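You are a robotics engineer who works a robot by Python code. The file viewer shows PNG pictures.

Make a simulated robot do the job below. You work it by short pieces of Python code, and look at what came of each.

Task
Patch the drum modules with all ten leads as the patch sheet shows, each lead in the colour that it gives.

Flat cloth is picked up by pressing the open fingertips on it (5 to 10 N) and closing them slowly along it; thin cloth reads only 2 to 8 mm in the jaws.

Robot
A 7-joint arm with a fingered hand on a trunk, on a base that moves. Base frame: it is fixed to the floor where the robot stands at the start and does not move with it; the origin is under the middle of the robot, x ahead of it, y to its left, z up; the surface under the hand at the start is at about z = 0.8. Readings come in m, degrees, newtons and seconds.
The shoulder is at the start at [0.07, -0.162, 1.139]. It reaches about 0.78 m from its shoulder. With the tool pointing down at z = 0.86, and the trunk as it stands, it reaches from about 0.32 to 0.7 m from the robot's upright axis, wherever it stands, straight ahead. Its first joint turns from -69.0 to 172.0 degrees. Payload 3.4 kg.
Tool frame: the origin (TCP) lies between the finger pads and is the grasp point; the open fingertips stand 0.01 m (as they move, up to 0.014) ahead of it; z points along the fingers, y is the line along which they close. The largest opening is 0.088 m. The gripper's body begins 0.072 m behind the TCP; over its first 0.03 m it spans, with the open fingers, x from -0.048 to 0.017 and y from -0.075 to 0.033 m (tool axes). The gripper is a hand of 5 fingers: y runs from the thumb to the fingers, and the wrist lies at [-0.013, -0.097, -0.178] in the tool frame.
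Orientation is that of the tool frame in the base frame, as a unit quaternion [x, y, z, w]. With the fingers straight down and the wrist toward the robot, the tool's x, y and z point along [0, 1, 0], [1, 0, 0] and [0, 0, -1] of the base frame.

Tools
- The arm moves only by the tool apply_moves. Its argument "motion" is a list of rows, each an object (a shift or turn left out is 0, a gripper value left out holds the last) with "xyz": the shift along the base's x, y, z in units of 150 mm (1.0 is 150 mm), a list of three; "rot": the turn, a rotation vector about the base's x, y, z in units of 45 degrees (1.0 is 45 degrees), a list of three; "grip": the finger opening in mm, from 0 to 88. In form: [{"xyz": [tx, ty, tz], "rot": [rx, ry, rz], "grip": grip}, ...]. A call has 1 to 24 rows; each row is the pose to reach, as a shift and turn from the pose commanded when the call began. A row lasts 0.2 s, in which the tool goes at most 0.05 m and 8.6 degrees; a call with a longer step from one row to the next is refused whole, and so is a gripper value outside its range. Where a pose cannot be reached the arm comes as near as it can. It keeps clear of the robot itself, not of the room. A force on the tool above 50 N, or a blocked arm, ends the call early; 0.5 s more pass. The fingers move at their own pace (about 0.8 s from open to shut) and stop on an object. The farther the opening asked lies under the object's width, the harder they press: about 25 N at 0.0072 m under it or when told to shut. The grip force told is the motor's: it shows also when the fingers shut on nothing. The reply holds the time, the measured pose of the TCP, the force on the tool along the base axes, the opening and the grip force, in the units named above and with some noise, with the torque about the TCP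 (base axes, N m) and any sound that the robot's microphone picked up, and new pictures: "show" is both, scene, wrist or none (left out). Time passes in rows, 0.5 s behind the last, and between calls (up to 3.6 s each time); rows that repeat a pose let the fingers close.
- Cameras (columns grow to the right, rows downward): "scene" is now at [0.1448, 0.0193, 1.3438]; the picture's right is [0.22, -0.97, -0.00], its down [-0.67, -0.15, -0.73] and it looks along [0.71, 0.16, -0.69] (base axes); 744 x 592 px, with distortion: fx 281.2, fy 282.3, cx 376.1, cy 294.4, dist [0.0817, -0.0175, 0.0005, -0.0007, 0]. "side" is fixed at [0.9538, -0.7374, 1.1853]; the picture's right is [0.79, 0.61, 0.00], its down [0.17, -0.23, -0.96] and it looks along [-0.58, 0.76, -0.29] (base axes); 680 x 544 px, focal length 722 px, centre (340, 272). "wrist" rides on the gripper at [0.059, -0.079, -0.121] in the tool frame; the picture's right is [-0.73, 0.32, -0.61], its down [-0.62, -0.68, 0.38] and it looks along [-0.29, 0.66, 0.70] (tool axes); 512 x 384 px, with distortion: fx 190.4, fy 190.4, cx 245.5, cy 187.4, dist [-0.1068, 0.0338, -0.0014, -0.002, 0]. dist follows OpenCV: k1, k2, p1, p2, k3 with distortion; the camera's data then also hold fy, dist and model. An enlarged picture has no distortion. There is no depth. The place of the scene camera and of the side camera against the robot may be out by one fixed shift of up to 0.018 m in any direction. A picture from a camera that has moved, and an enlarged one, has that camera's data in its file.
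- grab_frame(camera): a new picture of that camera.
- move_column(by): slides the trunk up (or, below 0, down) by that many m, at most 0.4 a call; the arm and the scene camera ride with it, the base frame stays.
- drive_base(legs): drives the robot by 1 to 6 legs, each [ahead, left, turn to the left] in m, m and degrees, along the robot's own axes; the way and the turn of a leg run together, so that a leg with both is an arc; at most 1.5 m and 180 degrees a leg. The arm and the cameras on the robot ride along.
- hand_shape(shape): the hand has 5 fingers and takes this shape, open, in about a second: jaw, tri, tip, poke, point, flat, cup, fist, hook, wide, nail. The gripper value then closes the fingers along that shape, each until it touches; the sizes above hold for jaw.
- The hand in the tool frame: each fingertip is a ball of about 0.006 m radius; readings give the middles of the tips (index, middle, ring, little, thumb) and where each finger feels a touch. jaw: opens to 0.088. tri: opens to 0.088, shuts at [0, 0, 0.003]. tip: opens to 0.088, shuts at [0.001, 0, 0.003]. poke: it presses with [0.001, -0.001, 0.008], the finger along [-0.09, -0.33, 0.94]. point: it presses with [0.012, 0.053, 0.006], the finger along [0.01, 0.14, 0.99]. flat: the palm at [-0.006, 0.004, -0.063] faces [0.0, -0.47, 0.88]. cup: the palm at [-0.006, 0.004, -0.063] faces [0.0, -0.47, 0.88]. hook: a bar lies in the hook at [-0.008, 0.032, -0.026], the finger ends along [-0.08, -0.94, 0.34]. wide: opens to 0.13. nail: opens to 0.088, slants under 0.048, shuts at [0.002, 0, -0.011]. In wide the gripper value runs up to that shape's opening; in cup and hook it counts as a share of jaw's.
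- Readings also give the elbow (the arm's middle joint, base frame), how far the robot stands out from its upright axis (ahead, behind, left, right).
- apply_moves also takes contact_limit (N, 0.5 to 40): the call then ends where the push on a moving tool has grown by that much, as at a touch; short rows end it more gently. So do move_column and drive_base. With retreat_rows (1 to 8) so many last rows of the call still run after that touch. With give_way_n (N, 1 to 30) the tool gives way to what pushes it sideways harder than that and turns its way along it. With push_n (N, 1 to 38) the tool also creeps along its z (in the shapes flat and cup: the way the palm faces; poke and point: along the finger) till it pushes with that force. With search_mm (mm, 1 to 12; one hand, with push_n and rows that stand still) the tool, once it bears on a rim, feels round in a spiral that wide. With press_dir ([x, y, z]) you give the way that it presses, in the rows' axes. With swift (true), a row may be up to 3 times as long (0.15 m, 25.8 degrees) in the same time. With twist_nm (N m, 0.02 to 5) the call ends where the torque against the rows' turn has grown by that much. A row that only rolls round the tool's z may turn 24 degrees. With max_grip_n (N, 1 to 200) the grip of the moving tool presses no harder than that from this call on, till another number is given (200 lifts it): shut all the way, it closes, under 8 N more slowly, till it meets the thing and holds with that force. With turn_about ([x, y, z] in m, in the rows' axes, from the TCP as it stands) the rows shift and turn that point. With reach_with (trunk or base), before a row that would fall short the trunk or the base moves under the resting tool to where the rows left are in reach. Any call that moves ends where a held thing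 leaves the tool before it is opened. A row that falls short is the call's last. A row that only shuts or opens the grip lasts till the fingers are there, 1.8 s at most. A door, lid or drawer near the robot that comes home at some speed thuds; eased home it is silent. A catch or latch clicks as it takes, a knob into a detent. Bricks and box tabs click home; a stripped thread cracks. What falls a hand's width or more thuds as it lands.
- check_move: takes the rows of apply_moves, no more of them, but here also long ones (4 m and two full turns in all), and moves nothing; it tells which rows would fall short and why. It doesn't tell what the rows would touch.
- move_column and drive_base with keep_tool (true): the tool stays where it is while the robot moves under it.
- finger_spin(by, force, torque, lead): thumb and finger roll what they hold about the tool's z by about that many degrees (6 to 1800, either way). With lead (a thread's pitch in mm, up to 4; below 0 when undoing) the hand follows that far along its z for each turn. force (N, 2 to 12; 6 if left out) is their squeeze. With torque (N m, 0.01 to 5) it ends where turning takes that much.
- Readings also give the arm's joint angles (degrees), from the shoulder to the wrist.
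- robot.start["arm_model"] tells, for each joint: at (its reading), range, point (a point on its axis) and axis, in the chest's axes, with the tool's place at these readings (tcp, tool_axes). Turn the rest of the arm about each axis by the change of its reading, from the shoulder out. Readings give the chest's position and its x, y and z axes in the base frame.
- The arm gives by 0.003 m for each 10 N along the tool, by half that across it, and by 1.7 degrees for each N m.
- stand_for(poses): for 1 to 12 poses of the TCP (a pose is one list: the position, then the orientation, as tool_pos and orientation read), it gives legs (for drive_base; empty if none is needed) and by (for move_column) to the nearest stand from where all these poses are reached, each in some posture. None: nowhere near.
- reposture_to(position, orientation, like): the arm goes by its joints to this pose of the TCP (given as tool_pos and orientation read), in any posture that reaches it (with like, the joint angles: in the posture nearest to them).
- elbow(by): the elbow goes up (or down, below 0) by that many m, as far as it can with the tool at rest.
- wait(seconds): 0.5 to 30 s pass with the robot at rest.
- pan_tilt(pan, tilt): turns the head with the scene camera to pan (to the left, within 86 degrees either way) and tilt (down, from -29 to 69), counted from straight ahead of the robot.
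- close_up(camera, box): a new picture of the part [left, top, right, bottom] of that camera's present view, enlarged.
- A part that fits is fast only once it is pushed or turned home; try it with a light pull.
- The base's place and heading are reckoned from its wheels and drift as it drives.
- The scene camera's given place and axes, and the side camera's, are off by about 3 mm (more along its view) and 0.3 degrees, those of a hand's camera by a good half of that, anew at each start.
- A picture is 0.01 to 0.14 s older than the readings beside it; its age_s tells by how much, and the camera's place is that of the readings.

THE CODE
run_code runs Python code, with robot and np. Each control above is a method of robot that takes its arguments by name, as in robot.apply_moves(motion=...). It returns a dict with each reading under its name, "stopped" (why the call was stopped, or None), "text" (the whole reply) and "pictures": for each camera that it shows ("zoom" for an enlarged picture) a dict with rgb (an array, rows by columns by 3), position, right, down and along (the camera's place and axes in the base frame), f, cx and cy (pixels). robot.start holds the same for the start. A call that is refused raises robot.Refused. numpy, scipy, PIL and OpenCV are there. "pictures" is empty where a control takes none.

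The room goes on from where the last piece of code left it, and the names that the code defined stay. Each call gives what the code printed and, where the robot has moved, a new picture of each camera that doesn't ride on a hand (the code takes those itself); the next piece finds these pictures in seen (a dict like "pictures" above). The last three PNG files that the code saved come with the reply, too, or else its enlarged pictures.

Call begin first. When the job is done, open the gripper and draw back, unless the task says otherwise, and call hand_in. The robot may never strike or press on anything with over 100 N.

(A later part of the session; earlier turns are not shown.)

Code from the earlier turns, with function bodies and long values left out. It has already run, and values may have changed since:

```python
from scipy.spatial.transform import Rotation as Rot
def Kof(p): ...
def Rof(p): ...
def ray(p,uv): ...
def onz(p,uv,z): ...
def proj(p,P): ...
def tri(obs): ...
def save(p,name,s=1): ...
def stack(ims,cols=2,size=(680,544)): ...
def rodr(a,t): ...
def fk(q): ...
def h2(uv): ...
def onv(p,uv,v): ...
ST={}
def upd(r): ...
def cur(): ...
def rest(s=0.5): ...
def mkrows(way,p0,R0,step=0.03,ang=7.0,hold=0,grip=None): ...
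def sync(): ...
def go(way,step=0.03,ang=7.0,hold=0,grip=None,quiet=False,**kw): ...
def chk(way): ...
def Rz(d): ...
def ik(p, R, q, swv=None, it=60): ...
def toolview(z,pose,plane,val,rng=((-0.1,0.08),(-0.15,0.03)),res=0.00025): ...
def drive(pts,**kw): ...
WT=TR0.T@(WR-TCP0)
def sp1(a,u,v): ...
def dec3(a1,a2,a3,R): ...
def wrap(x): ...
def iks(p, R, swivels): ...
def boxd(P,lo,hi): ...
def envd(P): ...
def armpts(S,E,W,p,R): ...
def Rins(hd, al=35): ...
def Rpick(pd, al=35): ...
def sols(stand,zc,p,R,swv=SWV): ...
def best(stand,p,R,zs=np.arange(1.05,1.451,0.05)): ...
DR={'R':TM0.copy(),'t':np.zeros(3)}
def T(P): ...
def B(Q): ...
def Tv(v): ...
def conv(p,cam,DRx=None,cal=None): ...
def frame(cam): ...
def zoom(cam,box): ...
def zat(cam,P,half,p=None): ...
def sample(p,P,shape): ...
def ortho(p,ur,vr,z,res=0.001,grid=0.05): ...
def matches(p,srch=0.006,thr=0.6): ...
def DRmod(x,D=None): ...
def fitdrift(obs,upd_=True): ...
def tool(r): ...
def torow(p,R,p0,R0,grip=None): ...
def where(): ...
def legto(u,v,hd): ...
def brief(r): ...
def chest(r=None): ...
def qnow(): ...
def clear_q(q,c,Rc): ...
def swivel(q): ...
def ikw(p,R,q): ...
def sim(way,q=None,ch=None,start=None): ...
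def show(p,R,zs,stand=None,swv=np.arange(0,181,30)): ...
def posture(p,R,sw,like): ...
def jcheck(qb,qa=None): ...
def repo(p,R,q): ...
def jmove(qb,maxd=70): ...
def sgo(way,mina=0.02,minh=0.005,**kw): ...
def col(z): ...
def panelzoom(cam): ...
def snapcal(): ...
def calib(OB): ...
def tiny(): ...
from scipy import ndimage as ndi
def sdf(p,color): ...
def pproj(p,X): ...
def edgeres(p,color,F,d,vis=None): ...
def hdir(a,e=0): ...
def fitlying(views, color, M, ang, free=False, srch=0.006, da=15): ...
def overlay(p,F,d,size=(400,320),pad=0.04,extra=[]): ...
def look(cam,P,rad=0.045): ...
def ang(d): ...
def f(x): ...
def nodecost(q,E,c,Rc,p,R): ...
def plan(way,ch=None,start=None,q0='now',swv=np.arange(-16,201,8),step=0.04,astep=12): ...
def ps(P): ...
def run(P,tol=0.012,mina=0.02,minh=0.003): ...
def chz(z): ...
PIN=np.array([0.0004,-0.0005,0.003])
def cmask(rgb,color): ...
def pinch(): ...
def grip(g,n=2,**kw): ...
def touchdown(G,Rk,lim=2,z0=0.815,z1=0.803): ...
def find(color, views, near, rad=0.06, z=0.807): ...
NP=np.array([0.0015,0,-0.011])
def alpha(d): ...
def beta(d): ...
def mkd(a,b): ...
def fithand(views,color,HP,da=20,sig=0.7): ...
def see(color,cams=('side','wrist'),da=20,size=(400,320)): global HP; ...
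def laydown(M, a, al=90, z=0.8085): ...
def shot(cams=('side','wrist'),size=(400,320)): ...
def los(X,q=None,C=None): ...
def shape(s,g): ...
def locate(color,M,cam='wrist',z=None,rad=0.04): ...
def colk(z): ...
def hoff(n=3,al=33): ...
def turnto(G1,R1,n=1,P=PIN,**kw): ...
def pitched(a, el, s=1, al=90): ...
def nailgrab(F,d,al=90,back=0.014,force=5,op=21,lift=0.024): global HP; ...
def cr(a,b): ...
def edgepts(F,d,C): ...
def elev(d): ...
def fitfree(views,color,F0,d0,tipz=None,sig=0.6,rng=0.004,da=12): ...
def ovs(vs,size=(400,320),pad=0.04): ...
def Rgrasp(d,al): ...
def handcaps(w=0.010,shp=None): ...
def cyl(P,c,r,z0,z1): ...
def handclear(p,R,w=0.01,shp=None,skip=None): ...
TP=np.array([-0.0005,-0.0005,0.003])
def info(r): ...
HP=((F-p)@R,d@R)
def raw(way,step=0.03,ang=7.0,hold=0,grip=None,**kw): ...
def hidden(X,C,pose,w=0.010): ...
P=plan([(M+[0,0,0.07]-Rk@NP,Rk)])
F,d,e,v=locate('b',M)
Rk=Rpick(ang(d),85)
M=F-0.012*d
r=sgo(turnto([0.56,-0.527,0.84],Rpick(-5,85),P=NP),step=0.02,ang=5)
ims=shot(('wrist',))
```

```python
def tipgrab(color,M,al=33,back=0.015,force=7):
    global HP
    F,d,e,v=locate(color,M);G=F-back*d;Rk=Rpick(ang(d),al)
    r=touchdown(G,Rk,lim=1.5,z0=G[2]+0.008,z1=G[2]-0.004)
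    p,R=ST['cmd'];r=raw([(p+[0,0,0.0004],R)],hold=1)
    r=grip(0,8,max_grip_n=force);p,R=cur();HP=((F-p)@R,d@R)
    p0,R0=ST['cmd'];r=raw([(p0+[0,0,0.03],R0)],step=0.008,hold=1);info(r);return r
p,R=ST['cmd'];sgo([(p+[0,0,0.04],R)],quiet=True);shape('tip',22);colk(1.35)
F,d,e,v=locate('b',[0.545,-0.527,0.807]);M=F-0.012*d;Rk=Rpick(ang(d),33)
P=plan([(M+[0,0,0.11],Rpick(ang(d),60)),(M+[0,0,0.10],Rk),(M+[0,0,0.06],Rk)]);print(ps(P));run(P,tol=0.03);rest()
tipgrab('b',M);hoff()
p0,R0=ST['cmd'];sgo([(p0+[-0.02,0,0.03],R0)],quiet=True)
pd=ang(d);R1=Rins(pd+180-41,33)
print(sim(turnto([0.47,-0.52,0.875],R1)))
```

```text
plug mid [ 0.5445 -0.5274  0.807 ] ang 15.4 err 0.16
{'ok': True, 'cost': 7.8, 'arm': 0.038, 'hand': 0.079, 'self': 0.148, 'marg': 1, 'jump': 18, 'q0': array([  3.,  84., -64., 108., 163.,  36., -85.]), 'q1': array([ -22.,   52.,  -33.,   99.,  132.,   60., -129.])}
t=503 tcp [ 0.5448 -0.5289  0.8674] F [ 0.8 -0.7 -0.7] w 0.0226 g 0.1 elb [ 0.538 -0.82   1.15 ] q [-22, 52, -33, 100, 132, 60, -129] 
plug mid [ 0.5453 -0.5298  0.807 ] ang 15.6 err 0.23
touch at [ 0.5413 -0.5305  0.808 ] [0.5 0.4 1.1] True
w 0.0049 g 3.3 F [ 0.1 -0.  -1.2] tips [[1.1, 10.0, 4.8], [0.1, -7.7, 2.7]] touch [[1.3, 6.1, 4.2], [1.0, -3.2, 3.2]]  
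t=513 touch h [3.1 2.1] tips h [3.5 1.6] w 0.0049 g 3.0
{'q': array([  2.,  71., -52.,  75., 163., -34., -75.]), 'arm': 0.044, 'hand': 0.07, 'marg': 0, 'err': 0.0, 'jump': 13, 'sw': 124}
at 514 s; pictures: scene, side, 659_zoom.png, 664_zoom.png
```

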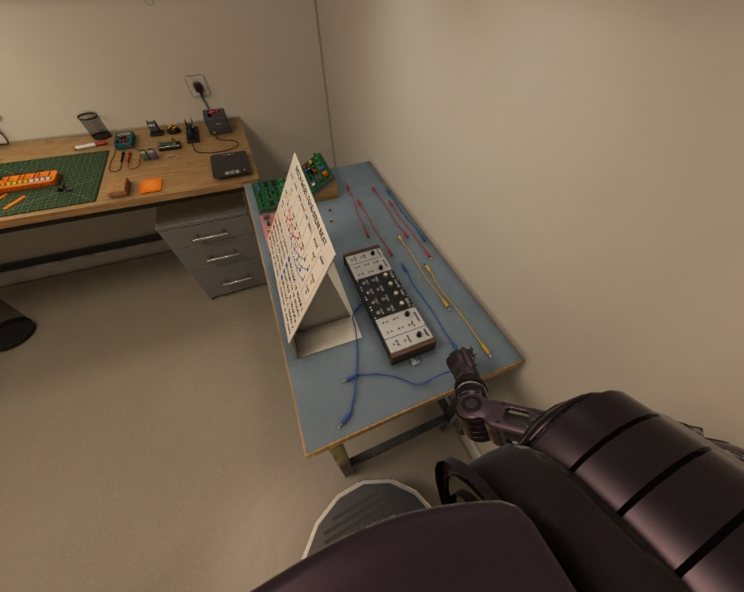

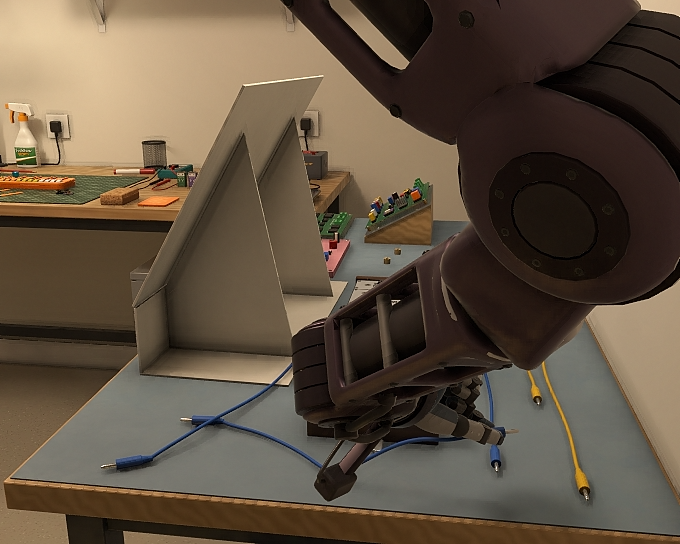

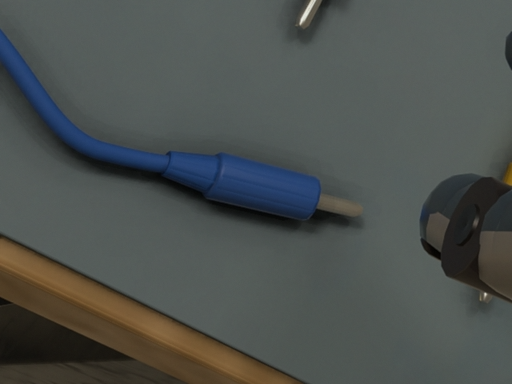

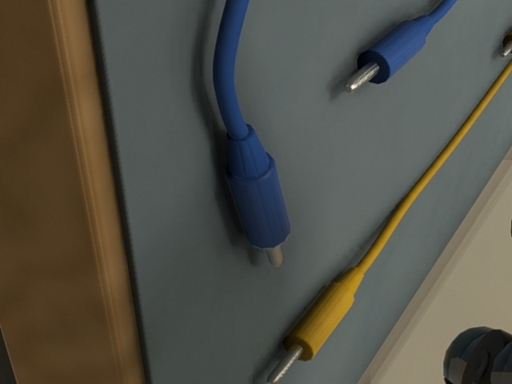

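```python
G1=np.array([0.47,-0.52,0.875])
for hd in (139,125,110):
    W=turnto(G1,Rins(hd,33));print(hd,sim(W),chk(W)[:90],'|',sim(W+[(G1-Rins(80,33)@PIN,Rins(80,33))]))
```

```text
139 {'q': array([-19.,  68., -30.,  84., 163., -19., -69.]), 'arm': 0.047, 'hand': 0.079, 'marg': 0, 'err': 0.0, 'jump': 10, 'sw': 120} every row is in reach
fingertips at the last pose, as now bent (base frame): [[0.642, -0.2 | {'q': array([-37.,  41.,  -4., 110., 161.,  40., -59.]), 'arm': 0.047, 'hand': 0.079, 'marg': 0, 'err': 0.0, 'jump': 10, 'sw': 85}
125 {'q': array([-31.,  64., -17.,  92., 164.,  -6., -65.]), 'arm': 0.055, 'hand': 0.087, 'marg': 0, 'err': 0.0, 'jump': 8, 'sw': 115} every row is in reach
fingertips at the last pose, as now bent (base frame): [[0.644, -0.2 | {'q': array([-37.,  41.,  -4., 110., 161.,  40., -59.]), 'arm': 0.055, 'hand': 0.087, 'marg': 0, 'err': 0.0, 'jump': 8, 'sw': 85}
110 {'q': array([-37.,  58., -10.,  99., 164.,  10., -62.]), 'arm': 0.071, 'hand': 0.087, 'marg': 0, 'err': 0.0, 'jump': 6, 'sw': 109} every row is in reach
fingertips at the last pose, as now bent (base frame): [[0.647, -0.2 | {'q': array([-37.,  41.,  -4., 110., 161.,  40., -59.]), 'arm': 0.071, 'hand': 0.087, 'marg': 0, 'err': 0.0, 'jump': 6, 'sw': 85}
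at 514 s; pictures: scene, side
```

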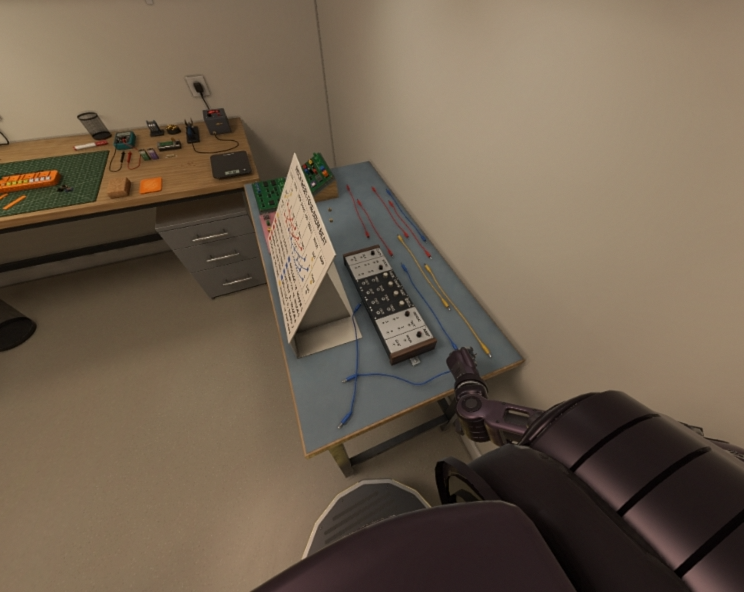

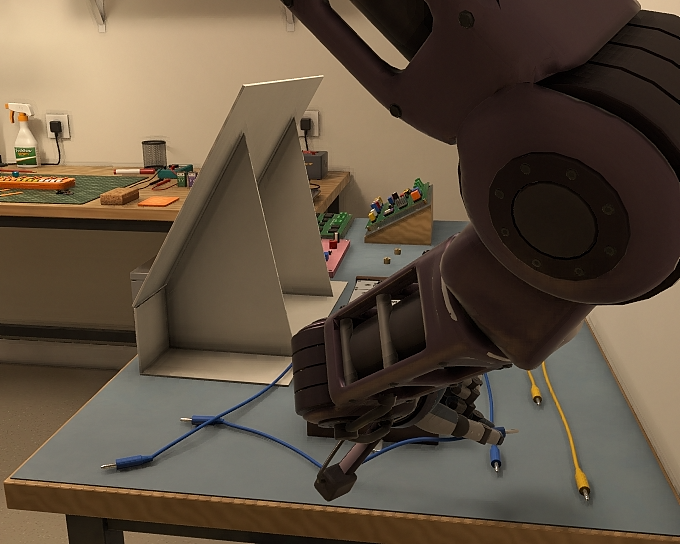

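```python
ims=shot(('wrist',))
sgo(turnto(G1,Rins(125,33)),step=0.008,ang=2,quiet=True);hoff();ims+=shot(('wrist',))
try:
    for hd in (115,105,95,85,75):
        sgo(turnto(G1,Rins(hd,33)),ang=0.7,quiet=True);hoff(3);ims+=shot(('wrist',))
    ims+=shot(('side',))
finally:
    save(stack(ims,4,(400,320)),'f.png')
```

```text
t=526 touch h [2.9 2.6] tips h [3.5 1.6] w 0.0054 g 3.1
t=531 touch h [3.  2.9] tips h [3.5 1.6] w 0.0054 g 3.2
t=536 touch h [3.4 2.6] tips h [3.5 3. ] w 0.0052 g 3.1
!! clock: 538.4
tool_pos: [0.6519, -0.2135, 0.8747]
orientation: [0.065, 0.956, 0.019, -0.284]
force: [0.0, -0.1, -0.6]
wrist_torque: [-0.02, 0.0, 0.01]
grip_width: 0.0
grasp_force: 4.6
shape: tip
fingertips: [[0.0013, 0.007, 0.0041], [-0.0067, -0.0029, -0.0403], [-0.0211, -0.0058, -0.0455], [-0.0311, -0.0068, -0.0521], [0.0002, -0.0034, 0.003]]
joint angles: [-36.0, 60.0, -16.3, 104.2, 147.5, 24.7, -37.5]
elbow: [0.8924, -0.4341, 1.1978]
joints allow a turn about the tool's z of: [20.0, -170.0]
trunk travel left (down, up): [-0.833, 0.107]
robot x, y, heading: [0.5392, -0.6643, 123.9]
stands out: [0.334, 0.261, 0.261, 0.501]
chest position: [0.5445, -0.6678, 1.3468]
chest axes: [[-0.5567, 0.8307, 0.0005], [-0.8307, -0.5567, 0.0023], [0.0022, 0.0009, 1.0]]
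head pan, tilt: [-24.9, 52.1]
stopped in row 11: the held thing left the tool; the commanded pose is now the measured one
Traceback (most recent call last):
  File "code73", line 6, in <module>
    sgo(turnto(G1,Rins(hd,33)),ang=0.7,quiet=True);hoff(3);ims+=shot(('wrist',))
    ~~~^^^^^^^^^^^^^^^^^^^^^^^^^^^^^^^^^^^^^^^^^^^
  File "code24", line 9, in sgo
    if r['stopped'] or np.linalg.norm(cur()[0]-way[-1][0])>0.008: raise RuntimeError('stopped short')
                                                                  ^^^^^^^^^^^^^^^^^^^^^^^^^^^^^^^^^^^
RuntimeError: stopped short
at 538 s; pictures: scene, side, f.png
```

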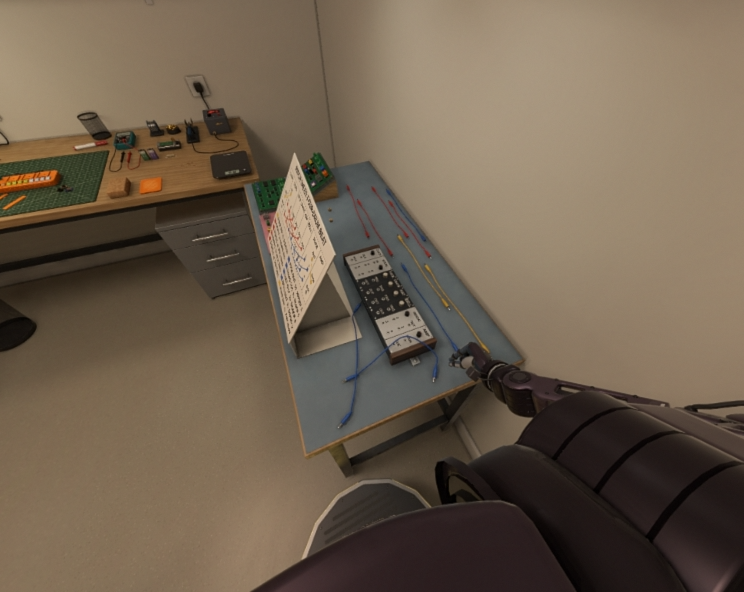

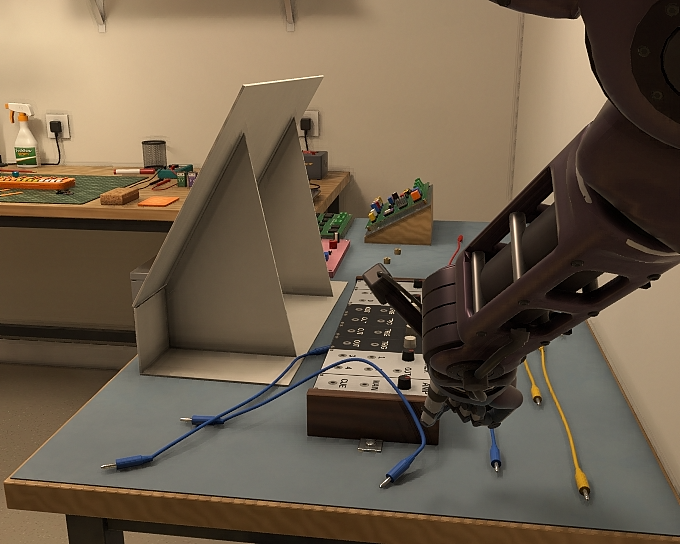

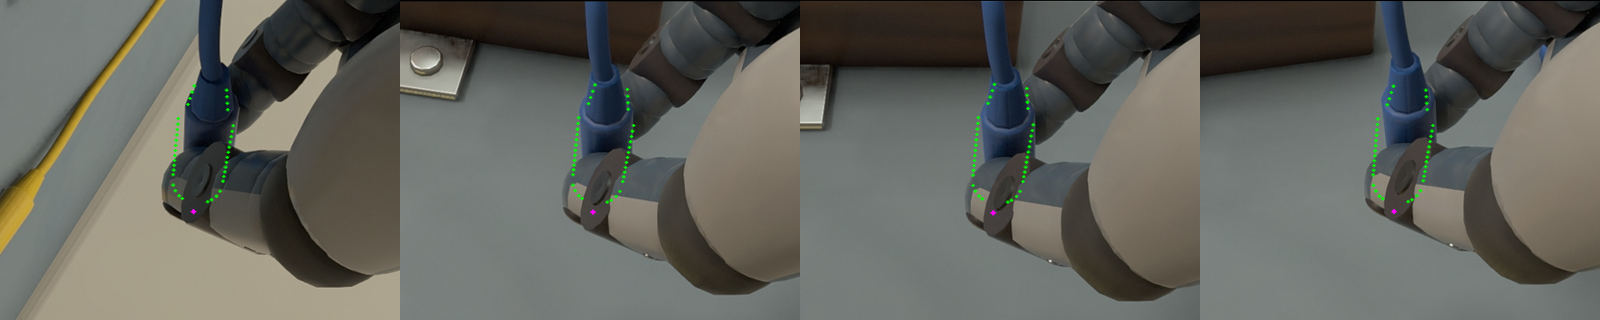

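```python
p,R=ST['cmd'];sgo([(p+[0.02,0,0.08],R)],grip=22);shape('tri',22)
M=np.array([0.45,-0.515,0.82])
vs=[look('side',M,0.05),look('scene',M,0.05)]
def guess(vs,color,M,rad=0.04):
    # rough pose from the thickest blob in each view
    obs=[];ax=[]
    for v in vs:
        m=ndi.binary_closing(cmask(v['rgb'],color),iterations=2);dt=ndi.distance_transform_edt(m);D=(M-v['position'])@v['along'];s=v['f']/D
        lab,n=ndi.label(dt>0.0034*s);c0=pproj(v,M[None])[0];bst=None
        for i in range(1,n+1):
            ys,xs=np.nonzero(lab==i)
            if len(ys)<(0.002*s)**2: continue
            c=np.array([xs.mean(),ys.mean()]);dd=np.linalg.norm(c-c0)
            if bst is None or dd<bst[0]: bst=(dd,c,np.linalg.eigh(np.cov(xs,ys))[1][:,1])
        assert bst,'no blob';obs.append((v,bst[1]));ax.append(cr(ray(v,bst[1]),ray(v,bst[1]+20*bst[2])))
    X,res=tri(obs);d=np.linalg.svd(np.array([a/np.linalg.norm(a) for a in ax]))[2][-1]
    if d[2]>0: d=-d
    return X+0.013*d,d
F,d=guess(vs,'b',M);print(F,ang(d),elev(d))
F,d=fitfree(vs,'b',F,d,tipz=0.8038);save(stack(ovs(vs),2,(400,320)),'f.png')
for al in (30,40):
    Rk=Rgrasp(d,al);p=F-0.015*d-Rk@TP;print(al,handclear(p,Rk,0.021))
    for z in (1.25,1.35,1.44): print(z,best(where(),p,Rk,[z]))
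```

```text
t=543 tcp [ 0.4915 -0.5217  0.957 ] F [-0.2  0.1 -0.2] w 0.0210 g 0.1 elb [ 0.604 -0.817  1.292] q [-65, 76, 9, 118, 150, 30, -26] 
[ 0.4046 -0.5017  0.8074] -161.28042537689254 -15.517091025154349
tip [ 0.3914 -0.5061  0.8035] ang -160.9 el -15.0 n 80 score 0.028 offs [-0.1 -0.1  0.1  0.1]
30 [(-2.6, 'mat', [7, 16, 3]), (0.4, 'cheek', [8, -22, -74]), (3.1, 'case', [8, -22, -62])]
1.25 None
1.35 None
1.44 None
40 [(-1.6, 'mat', [7, 16, 3]), (5.2, 'cheek', [8, -22, -62]), (8.1, 'case', [4, -25, -47])]
1.25 (np.float64(0.03), 1.25, np.int64(140), array([  76.,   44., -137.,   63.,  -43.,   81.,  -31.]), np.float64(0.015), 0)
1.35 None
1.44 None
at 546 s; pictures: scene, side, f.png
```

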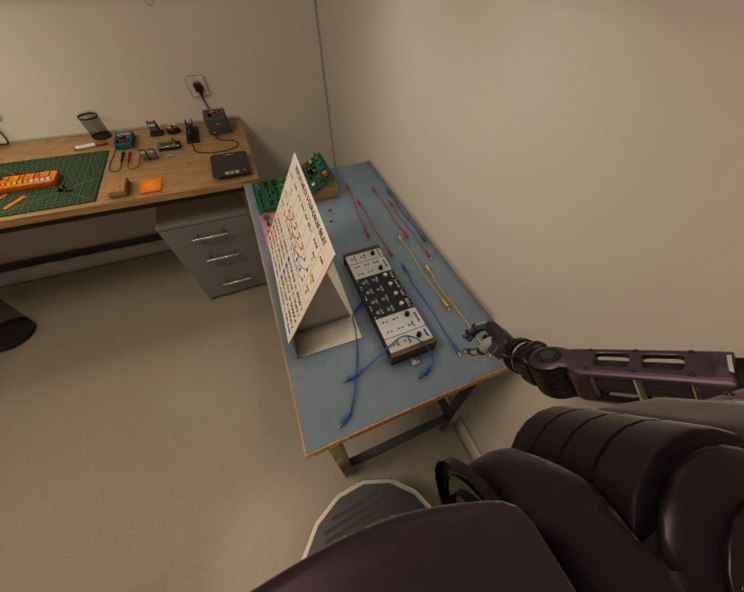

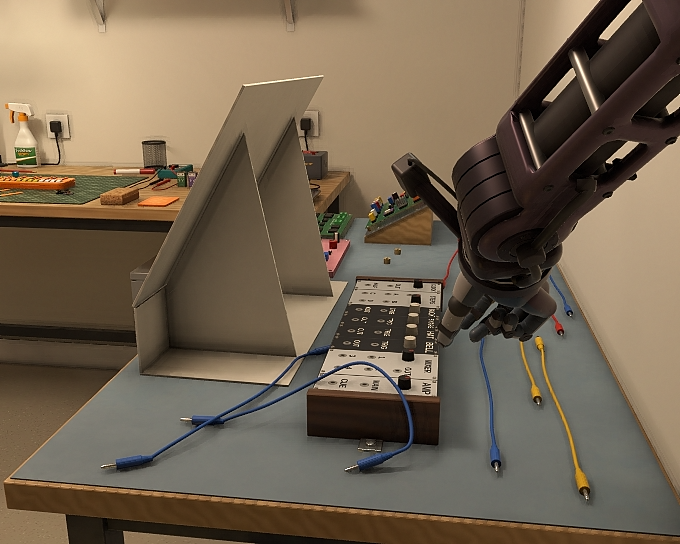

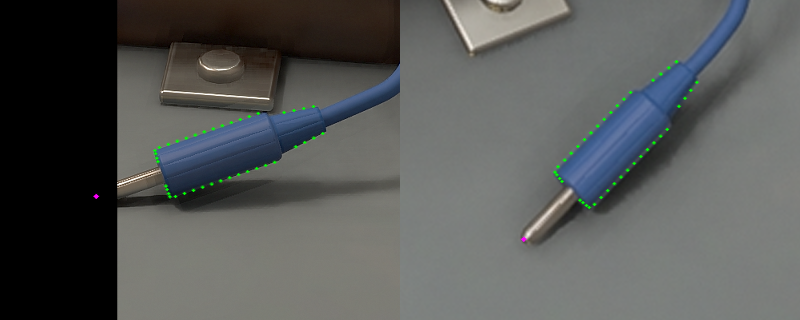

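```python
def move(way,tol=0.02,**kw):
    P=plan(way,**kw)
    if not P['ok'] or P['jump']>50 or P['marg']<1: raise RuntimeError('no plan %s'%ps(P))
    return run(P,tol=tol)
shape('nail',20)
Rk=Rpick(ang(d),-90);G=F-0.014*d
print(handclear(G-Rk@NP,Rk,0.02),handclear(G-Rpick(ang(d)+10,-90)@NP+[0,-0.002,0],Rpick(ang(d)+10,-90),0.02))
q=posture(G+[0,0,0.09]-Rk@NP,Rk,80,[-23,46,-12,102,4,-42,57]);print(np.degrees(q).round(0),jcheck(q))
```

```text
[(1.5, 'mat', [2, 14, -10]), (8.3, 'cheek', [4, 41, -25]), (9.3, 'case', [4, 41, -25])] [(1.5, 'mat', [2, 14, -10]), (13.7, 'cheek', [4, 41, -25]), (14.7, 'case', [4, 41, -25])]
[-23.  51.  -8. 110.  38. -38.   8.] (array([0.038, 0.086]), array([ 0.389, -0.524,  0.89 ]), array([ 0.491, -0.497,  0.976]), np.float64(0.064))
at 550 s; pictures: scene, side
```

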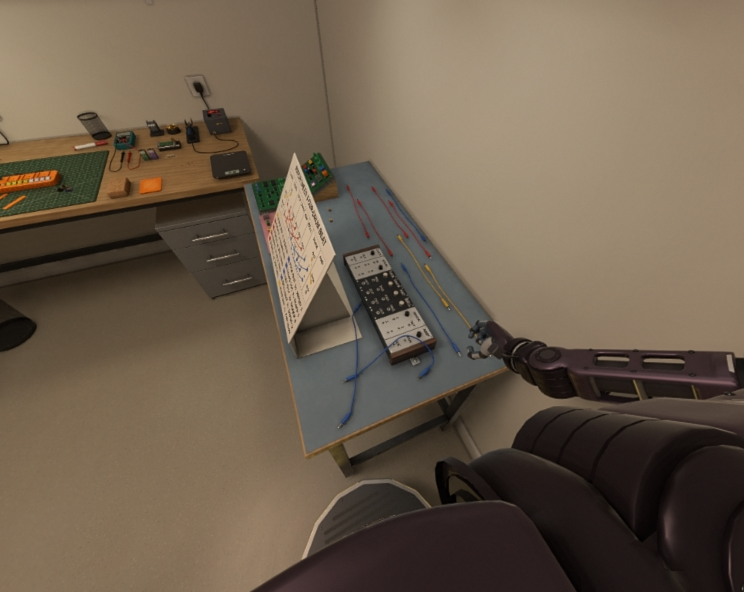

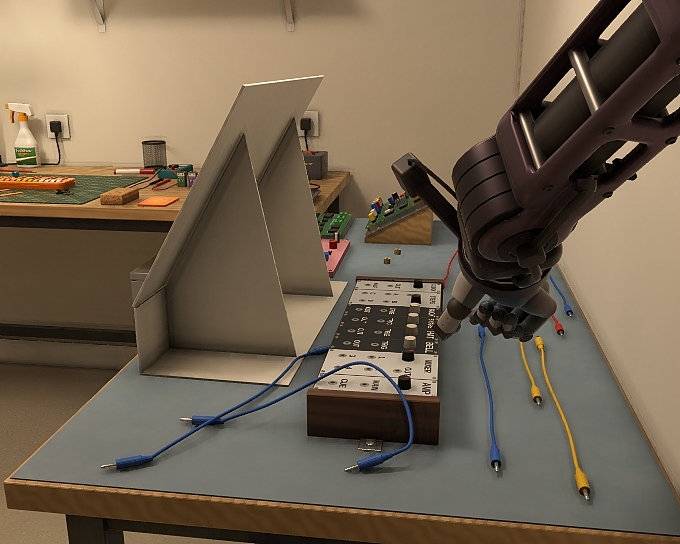

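```python
jmove(q);rest()
vs=[look('side',G,0.04),look('wrist',G,0.04)];F,d=fitfree(vs,'b',F,d,tipz=0.8038)
Rk=Rpick(ang(d),-90);G=F-0.014*d;G[2]=max(G[2],0.8092)
sgo([(G+[0,0,0.03]-Rk@NP,Rk)],quiet=True)
r=raw([(G-Rk@NP,Rk)],step=0.004,contact_limit=2,hold=1);info(r)
p,R=cur();HP=((F-p)@R,d@R);ims=shot(('wrist',))
r=grip(0,7,max_grip_n=5);info(r)
p,R=ST['cmd'];r=raw([(p+[0,0,0.03],R)],step=0.008,hold=1);info(r);ims+=shot(('wrist',))
save(stack(ims,2,(400,320)),'f.png')
W=turnto([0.44,-0.52,0.85],Rpick(250,-90),P=NP);print(sim(W))
```

```text
t=552 tcp [ 0.3962 -0.517   0.9615] F [ 0.4 -0.1 -1. ] w 0.0202 g 0.0 elb [ 0.578 -0.847  1.223] q [-44, 61, 2, 114, 91, -5, -7] 
t=554 tcp [ 0.4181 -0.4973  0.8898] F [ 0.1 -0.4 -1.4] w 0.0202 g 0.1 elb [ 0.543 -0.813  1.156] q [-23, 51, -8, 110, 38, -38, 8] 
tip [ 0.3911 -0.5047  0.803 ] ang -160.3 el -14.3 n 80 score 0.030 offs [ 0.1  0.1 -0.2  0.1]
w 0.0202 g 0.1 F [0.2 0.3 0.4] tips [[2.5, 15.3, -10.2], [1.4, -17.1, -12.2]] touch [None, None]  
w 0.0035 g 4.7 F [ 0.9 -0.6  0.9] tips [[3.4, 5.2, -9.6], [1.8, -10.2, -11.2]] touch [[2.1, 2.9, -8.2], [2.1, -6.7, -9.8]]  
w 0.0029 g 5.3 F [0.2 0.5 0.3] tips [[3.4, 5.2, -9.6], [1.8, -10.2, -11.2]] touch [[2.8, 1.7, -9.1], [1.8, -7.3, -8.3]]  
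{'q': array([  1.,  61., -38.,  81., 108., -42., -89.]), 'arm': 0.076, 'hand': 0.035, 'marg': 39, 'err': 0.0, 'jump': 20, 'sw': 100}
at 562 s; pictures: scene, side, f.png
```

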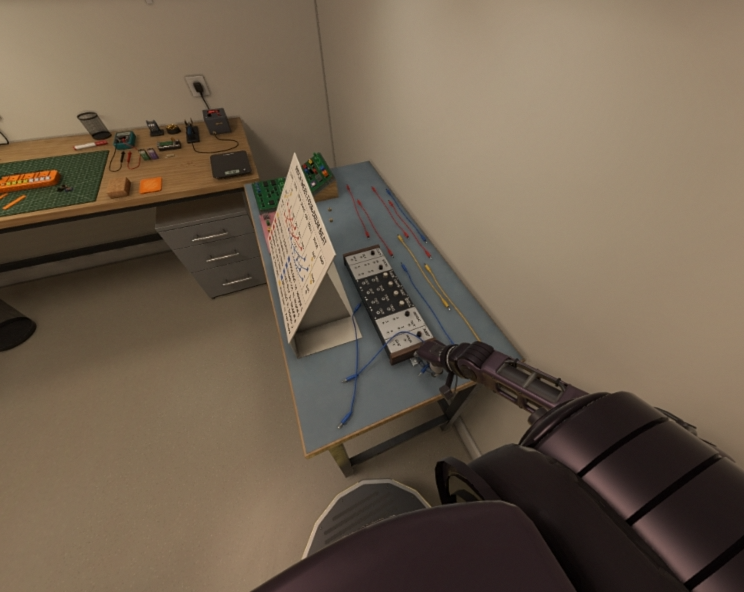

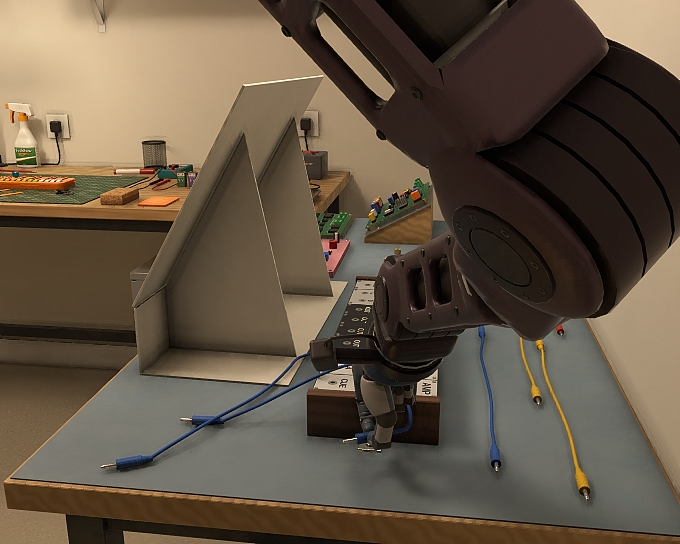

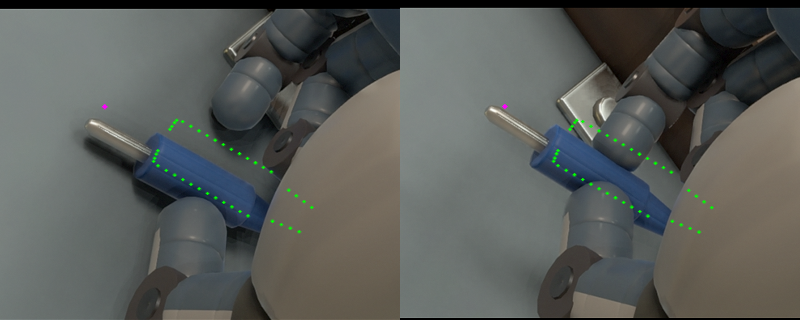

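```python
r=sgo(turnto([0.45,-0.52,0.835],Rpick(255,-90),P=NP),step=0.015,ang=4,quiet=True);info(r)
r=sgo(turnto([0.485,-0.522,0.83],Rpick(300,-90),P=NP),step=0.015,ang=4);info(r)
laydown((0.487,-0.522),300,-90)
p,R=ST['cmd'];sgo([(p+[0,0,0.04],R)],quiet=True)
save(look('wrist',[0.47,-0.5,0.81],0.08),'f.png')
```

```text
w 0.0031 g 4.9 F [1.1 0.1 0. ] tips [[3.4, 5.2, -9.6], [1.8, -10.2, -11.2]] touch [[3.3, 2.9, -8.7], [1.4, -6.8, -9.2]]  
t=568 tcp [ 0.4837 -0.519   0.8199] F [ 0.6 -0.1  0.1] w 0.0033 g 5.0 elb [ 0.523 -0.665  1.163] q [24, 51, -53, 52, 102, -77, -136] 
w 0.0033 g 5.0 F [ 0.6 -0.1  0.1] tips [[3.4, 5.2, -9.6], [1.8, -10.2, -11.2]] touch [[3.6, 2.0, -8.4], [2.5, -7.0, -9.2]]  
t=574 tcp [ 0.485  -0.5215  0.8509] F [-0.2  0.4 -0.6] w 0.0222 g 0.1 elb [ 0.55  -0.667  1.195] q [28, 58, -62, 63, 109, -74, -132]
at 575 s; pictures: scene, side, f.png
```

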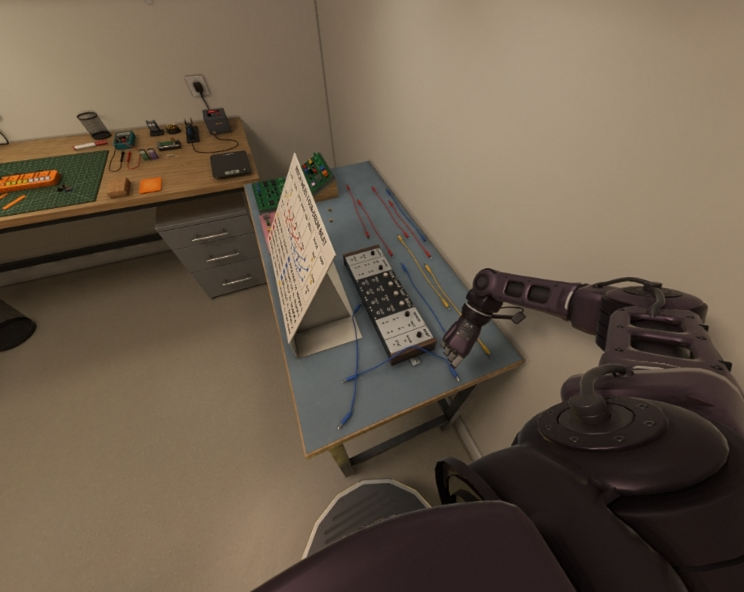

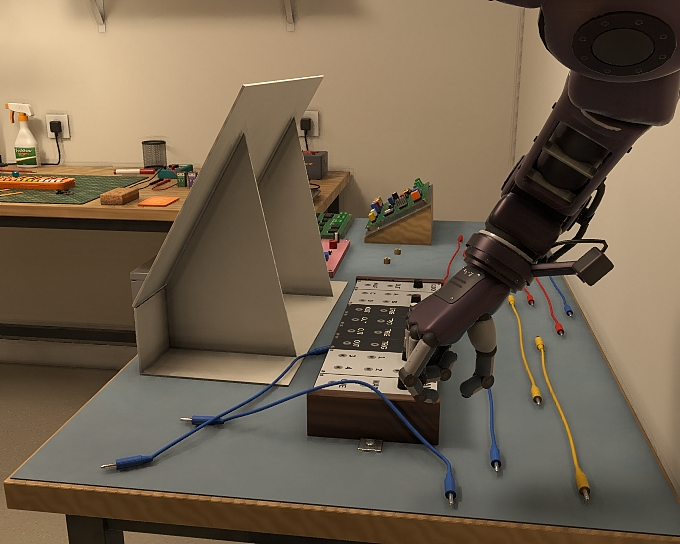

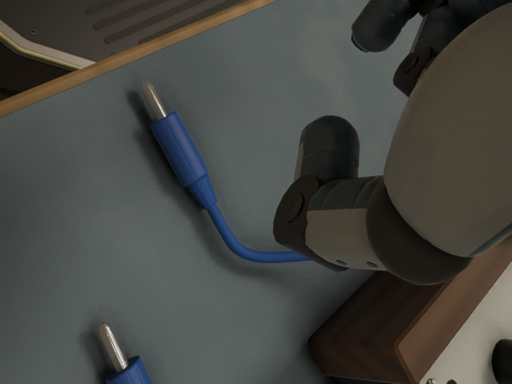

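```python
def approach(p,R,like=None,zs=None,clear=0.05):
    # free-air move with an empty hand: pick the posture, go by joints if that is clear, else by the planner
    c,Rc=chest();cand=[]
    for s,q,E in iks(Rc.T@(p-c),Rc.T@R,np.arange(0,201,10)):
        cost=nodecost(q,E,c,Rc,p,R)[0]
        cand.append((cost+(0.15*abs(q-qnow()).sum() if like is None else 0.6*abs(q-np.radians(like)).sum()),q))
    cand.sort(key=lambda c:c[0])
    for cost,q in cand[:6]:
        cl,lo,hi,tc=jcheck(q);a,b=clear_q(qnow(),c,Rc);e,f=clear_q(q,c,Rc)
        if cl[0]>=min(0.03,a,e)-0.002 and cl[1]>=min(clear,b,f)-0.004 and lo[2]>=min(p[2],cur()[0][2])-0.012:
            qa=qnow();n=int(np.ceil(np.degrees(abs(q-qa)).max()/70))
            for i in range(1,n+1):
                qq=qa+(q-qa)*i/n;pp,RR,_,_=fk(qq);pp,RR=(c+Rc@pp,Rc@RR) if i<n else (p,R)
                r=upd(robot.reposture_to(position=[float(x) for x in B(pp)],orientation=[float(x) for x in Rot.from_matrix(DR['R'].T@RR).as_quat()],like=[float(x) for x in np.degrees(qq)]));sync()
                if r['stopped'] or np.degrees(abs(qnow()-qq)).max()>20: print(r['text']);raise RuntimeError('hop failed')
            ST['cmd']=(np.array(p),R);brief(r);return r
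    print('by planner');return move([(p,R)])
M=np.array([0.495,-0.52,0.807]);Rk=Rpick(275,85)
approach(M+[0,0,0.085]-Rk@NP,Rk,like=[-15,20,-10,90,-30,-60,100]);rest()
F,d,e,v=locate('b',M);save(overlay(v,F,d),'f.png');M=F-0.012*d;Rk=Rpick(ang(d),85)
print(handclear(M+[0,0,0.003]-Rk@NP,Rk,0.021))
W=[(M-Rk@NP,Rk),(M+[0,0,0.04]-Rk@NP,Rk),(np.array([0.50,-0.46,0.88]),Rpick(-30,85)),(np.array([0.50,-0.385,0.88]),pitched(0,25,1,85))];print(sim(W[:2]),sim(W))
```

```text
t=583 tcp [ 0.4945 -0.5228  0.8827] F [ 0.7  0.8 -0.2] w 0.0222 g 0.0 elb [ 0.543 -0.595  1.269] q [70, 57, -131, 106, 43, -78, 161] 
plug mid [ 0.4906 -0.5275  0.807 ] ang -88.0 err 0.22
[(0.7, 'mat', [2, 14, -10]), (54.1, 'cheek', [62, -86, -128]), (60.2, 'case', [62, -86, -128])]
{'q': array([  63.,   51., -129.,   96.,   44.,  -73.,  165.]), 'arm': 0.1, 'hand': 0.038, 'marg': 6, 'err': 0.0, 'jump': 7, 'sw': 132} {'q': array([ 36.,  65., -79.,  69., -36.,  12., 138.]), 'arm': 0.069, 'hand': 0.038, 'marg': 5, 'err': 0.0, 'jump': 28, 'sw': 116}
at 583 s; pictures: scene, side, f.png
```

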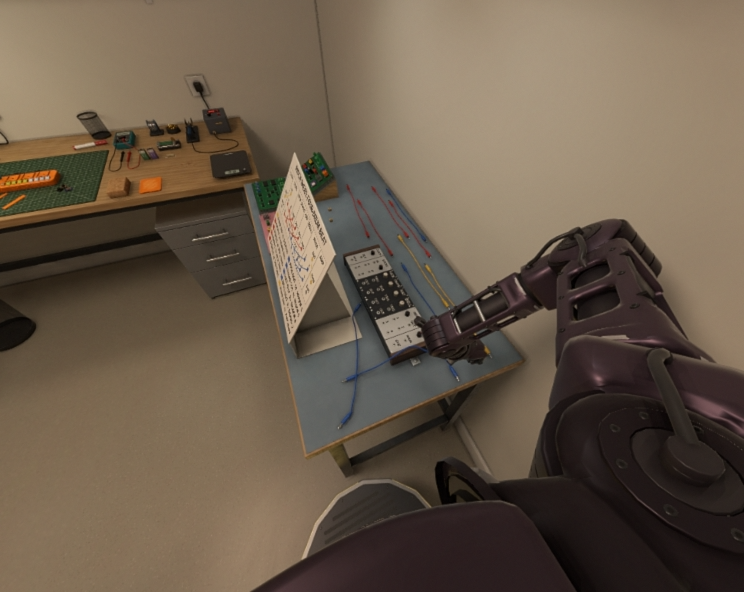

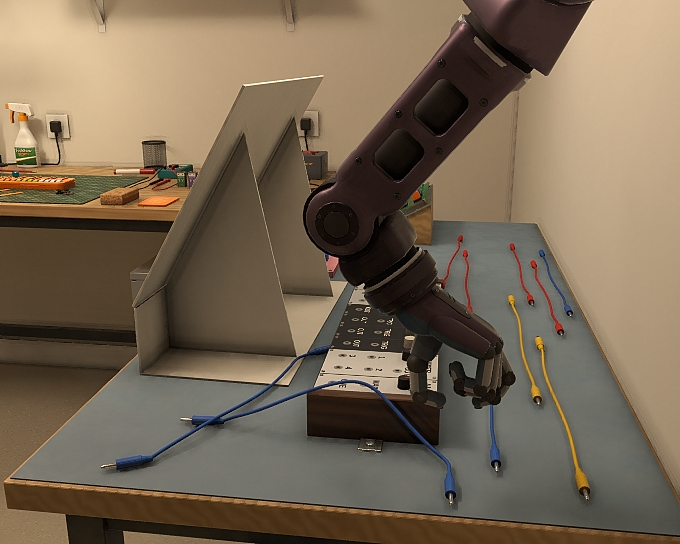

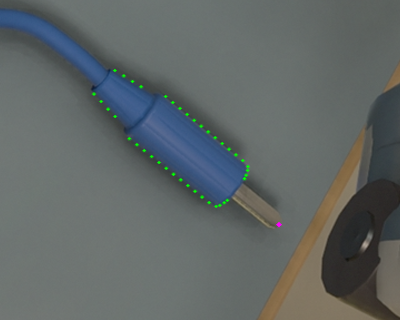

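```python
r=nailgrab(F,d,al=85,back=0.014)
r=sgo(turnto([0.50,-0.47,0.885],Rpick(-35,85),P=NP),step=0.015,ang=4);info(r)
r=sgo(turnto([0.505,-0.38,0.885],pitched(10,25,1,85),P=NP),step=0.015,ang=4);info(r)
colk(1.29)
r=sgo(turnto([0.514,-0.372,0.855],pitched(10,40,1,85),P=NP),step=0.015,ang=4);info(r)
save(stack([look('side',[0.5,-0.38,0.85],0.07),look('wrist',[0.5,-0.38,0.85],0.06)],2,(500,400)),'f.png')
```

```text
touch [ 0.4913 -0.5276  0.8101] True
w 0.0047 g 5.2 F [ 0.1 -0.2 -1. ] tips [[4.0, 5.5, -10.7], [1.6, -11.9, -11.6]] touch [[2.3, 1.4, -9.9], [2.1, -6.9, -10.1]]  
t=594 tcp [ 0.5023 -0.4712  0.8731] F [-0.5  0.4  0.1] w 0.0047 g 4.8 elb [ 0.565 -0.632  1.267] q [63, 65, -125, 104, 10, -59, 126] 
w 0.0047 g 4.8 F [-0.5  0.4  0.1] tips [[4.0, 5.5, -10.7], [1.6, -11.9, -11.6]] touch [[2.7, 1.6, -9.4], [2.5, -6.7, -9.9]]  
t=598 tcp [ 0.5021 -0.3782  0.8725] F [ 0.1 -0.2 -0.8] w 0.0031 g 4.5 elb [ 0.554 -0.639  1.225] q [46, 61, -94, 58, -13, 24, 112] 
w 0.0031 g 4.5 F [ 0.1 -0.2 -0.8] tips [[3.0, 6.1, -9.6], [2.8, -10.6, -11.5]] touch [[3.3, 2.2, -8.8], [2.8, -6.9, -10.2]]  
Traceback (most recent call last):
  File "code79", line 6, in <module>
    r=sgo(turnto([0.514,-0.372,0.855],pitched(10,40,1,85),P=NP),step=0.015,ang=4);info(r)
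  File "code24", line 5, in sgo
    raise RuntimeError('unsafe path %s'%s)
RuntimeError: unsafe path {'q': array([ 44.,  54., -88.,  34.,  -8.,  52., 114.]), 'arm': 0.016, 'hand': 0.052, 'marg': 29, 'err': 0.0, 'jump': 17, 'sw': 120}
at 599 s; pictures: scene, side
```

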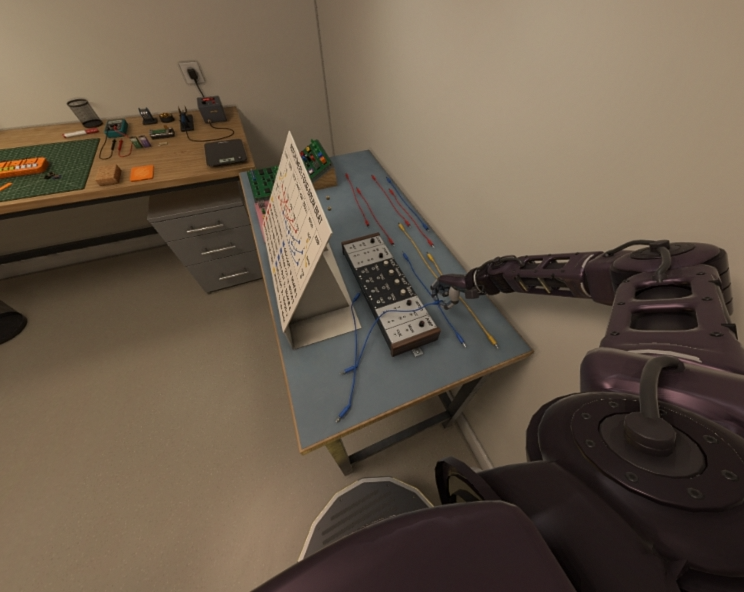

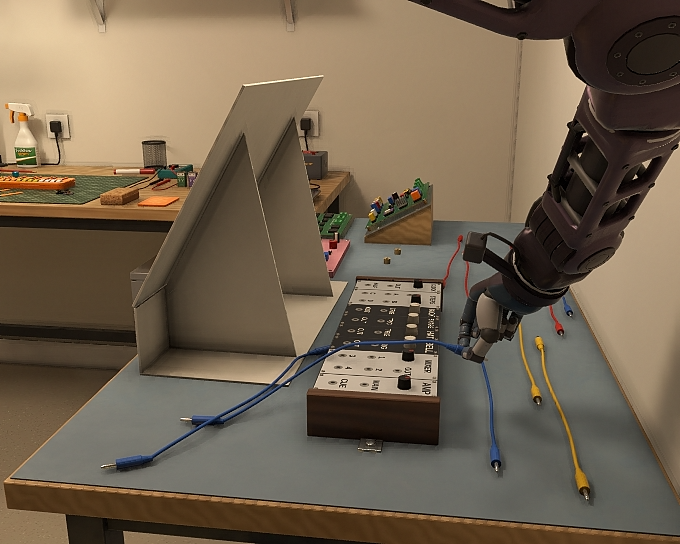

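```python
R2=pitched(8,28,1,85)
r=sgo(turnto([0.514,-0.375,0.85],R2,P=NP),step=0.015,ang=4,quiet=True)
G=np.array([0.512,-0.375,0.822]);print(sim([(G-R2@NP,R2)]),handclear(G-R2@NP,R2))
r=raw([(G-R2@NP,R2)],step=0.003,contact_limit=2);info(r)
ims=[look('side',[0.5,-0.38,0.83],0.06)]
r=grip(20,4);p,R=ST['cmd']
r=raw([(p-R[:,2]*0.02+[0,0,0.01],R),(p-R[:,2]*0.02+[-0.02,0,0.07],R)],step=0.01,hold=1)
shape('tri',21);rest(2)
M=np.array([0.51,-0.375,0.823]);vs=[look('side',M,0.045),look('scene',M,0.045)]
F,d=guess(vs,'b',M);F,d=fitfree(vs,'b',F,d,tipz=0.8038)
save(stack(ims+ovs(vs),3,(400,320)),'f.png')
```

```text
{'q': array([ 42.,  57., -88.,  48., -11.,  31., 111.]), 'arm': 0.049, 'hand': 0.036, 'marg': 46, 'err': 0.0, 'jump': 10, 'sw': 121} [(12.8, 'mat', [1, -11, -11]), (22.1, 'case', [3, 22, -11]), (35.9, 'cheek', [2, -29, -13])]
w 0.0032 g 5.2 F [ 0.7 -0.4 -0. ] tips [[3.0, 6.1, -9.6], [2.0, -11.7, -11.1]] touch [[2.8, 1.8, -8.6], [2.4, -7.4, -9.5]]  
tip [ 0.5278 -0.3607  0.8032] ang 45.2 el -39.9 n 80 score 0.066 offs [ 0.5 -0.6 -0.2  0.8]
at 612 s; pictures: scene, side, f.png
```

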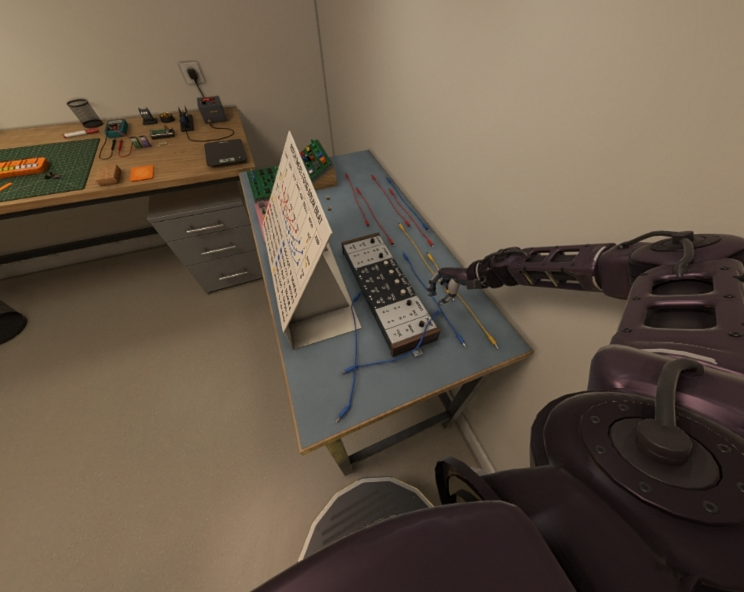

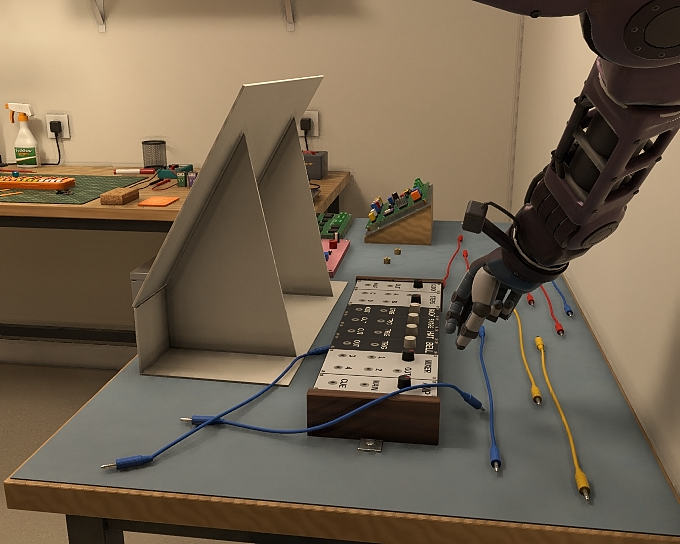

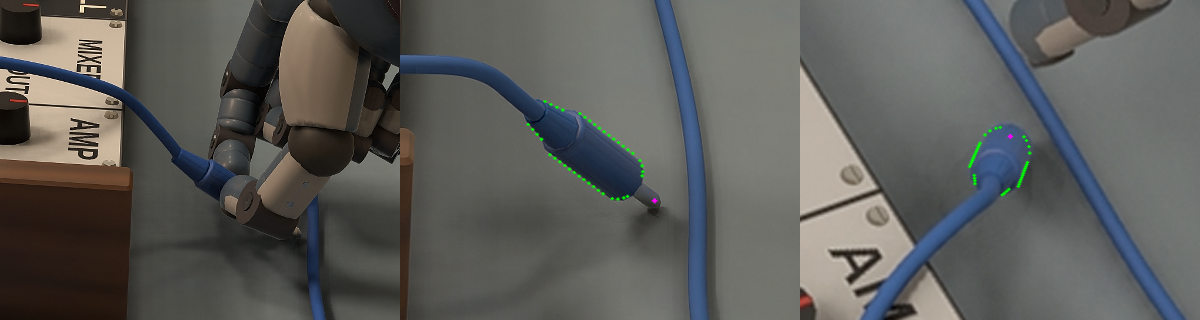

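```python
def Rgr(d,al,roll): return Rot.from_rotvec(d*np.radians(roll)).as_matrix()@Rgrasp(d,al)
for al in (20,28):
    for roll in (-30,0,20,40,60):
        Rk=Rgr(d,al,roll);p=F-0.015*d-Rk@TP;print(al,roll,handclear(p,Rk,0.02)[:2],'y',Rk[:,1].round(2),'wrist',(Rk@WT).round(2))
```

```text
20 -30 [(-7.0, 'case', [7, 26, -24]), (4.1, 'mat', [7, 16, 3])] y [-0.84  0.38 -0.38] wrist [-0.   -0.07  0.19]
20 0 [(-7.0, 'case', [7, 26, -24]), (9.7, 'mat', [7, 16, 3])] y [-0.71  0.71  0.  ] wrist [ 0.01 -0.12  0.16]
20 20 [(-1.2, 'case', [7, 26, -24]), (8.0, 'cheek', [8, -22, -62])] y [-0.51  0.82  0.26] wrist [ 0.01 -0.15  0.13]
20 40 [(0.4, 'cheek', [8, -22, -62]), (4.7, 'mat', [0, -16, 3])] y [-0.25  0.83  0.49] wrist [-0.01 -0.18  0.1 ]
20 60 [(-7.3, 'cheek', [8, -22, -62]), (-2.1, 'case', [8, -22, -62])] y [0.04 0.75 0.66] wrist [-0.03 -0.19  0.07]
28 -30 [(-7.0, 'case', [7, 26, -24]), (5.0, 'mat', [7, 16, 3])] y [-0.84  0.38 -0.38] wrist [ 0.   -0.05  0.2 ]
28 0 [(-6.0, 'case', [7, 27, -27]), (10.7, 'mat', [7, 16, 3])] y [-0.71  0.71  0.  ] wrist [ 0.03 -0.11  0.17]
28 20 [(2.3, 'case', [7, 26, -24]), (8.4, 'mat', [0, -16, 3])] y [-0.51  0.82  0.26] wrist [ 0.03 -0.14  0.14]
28 40 [(4.8, 'mat', [0, -16, 3]), (9.5, 'cheek', [8, -22, -62])] y [-0.25  0.83  0.49] wrist [ 0.02 -0.17  0.1 ]
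28 60 [(1.6, 'cheek', [8, -22, -62]), (2.1, 'mat', [0, -16, 3])] y [0.04 0.75 0.66] wrist [-0.01 -0.19  0.07]
at 612 s; pictures: none, as the robot has not moved
```

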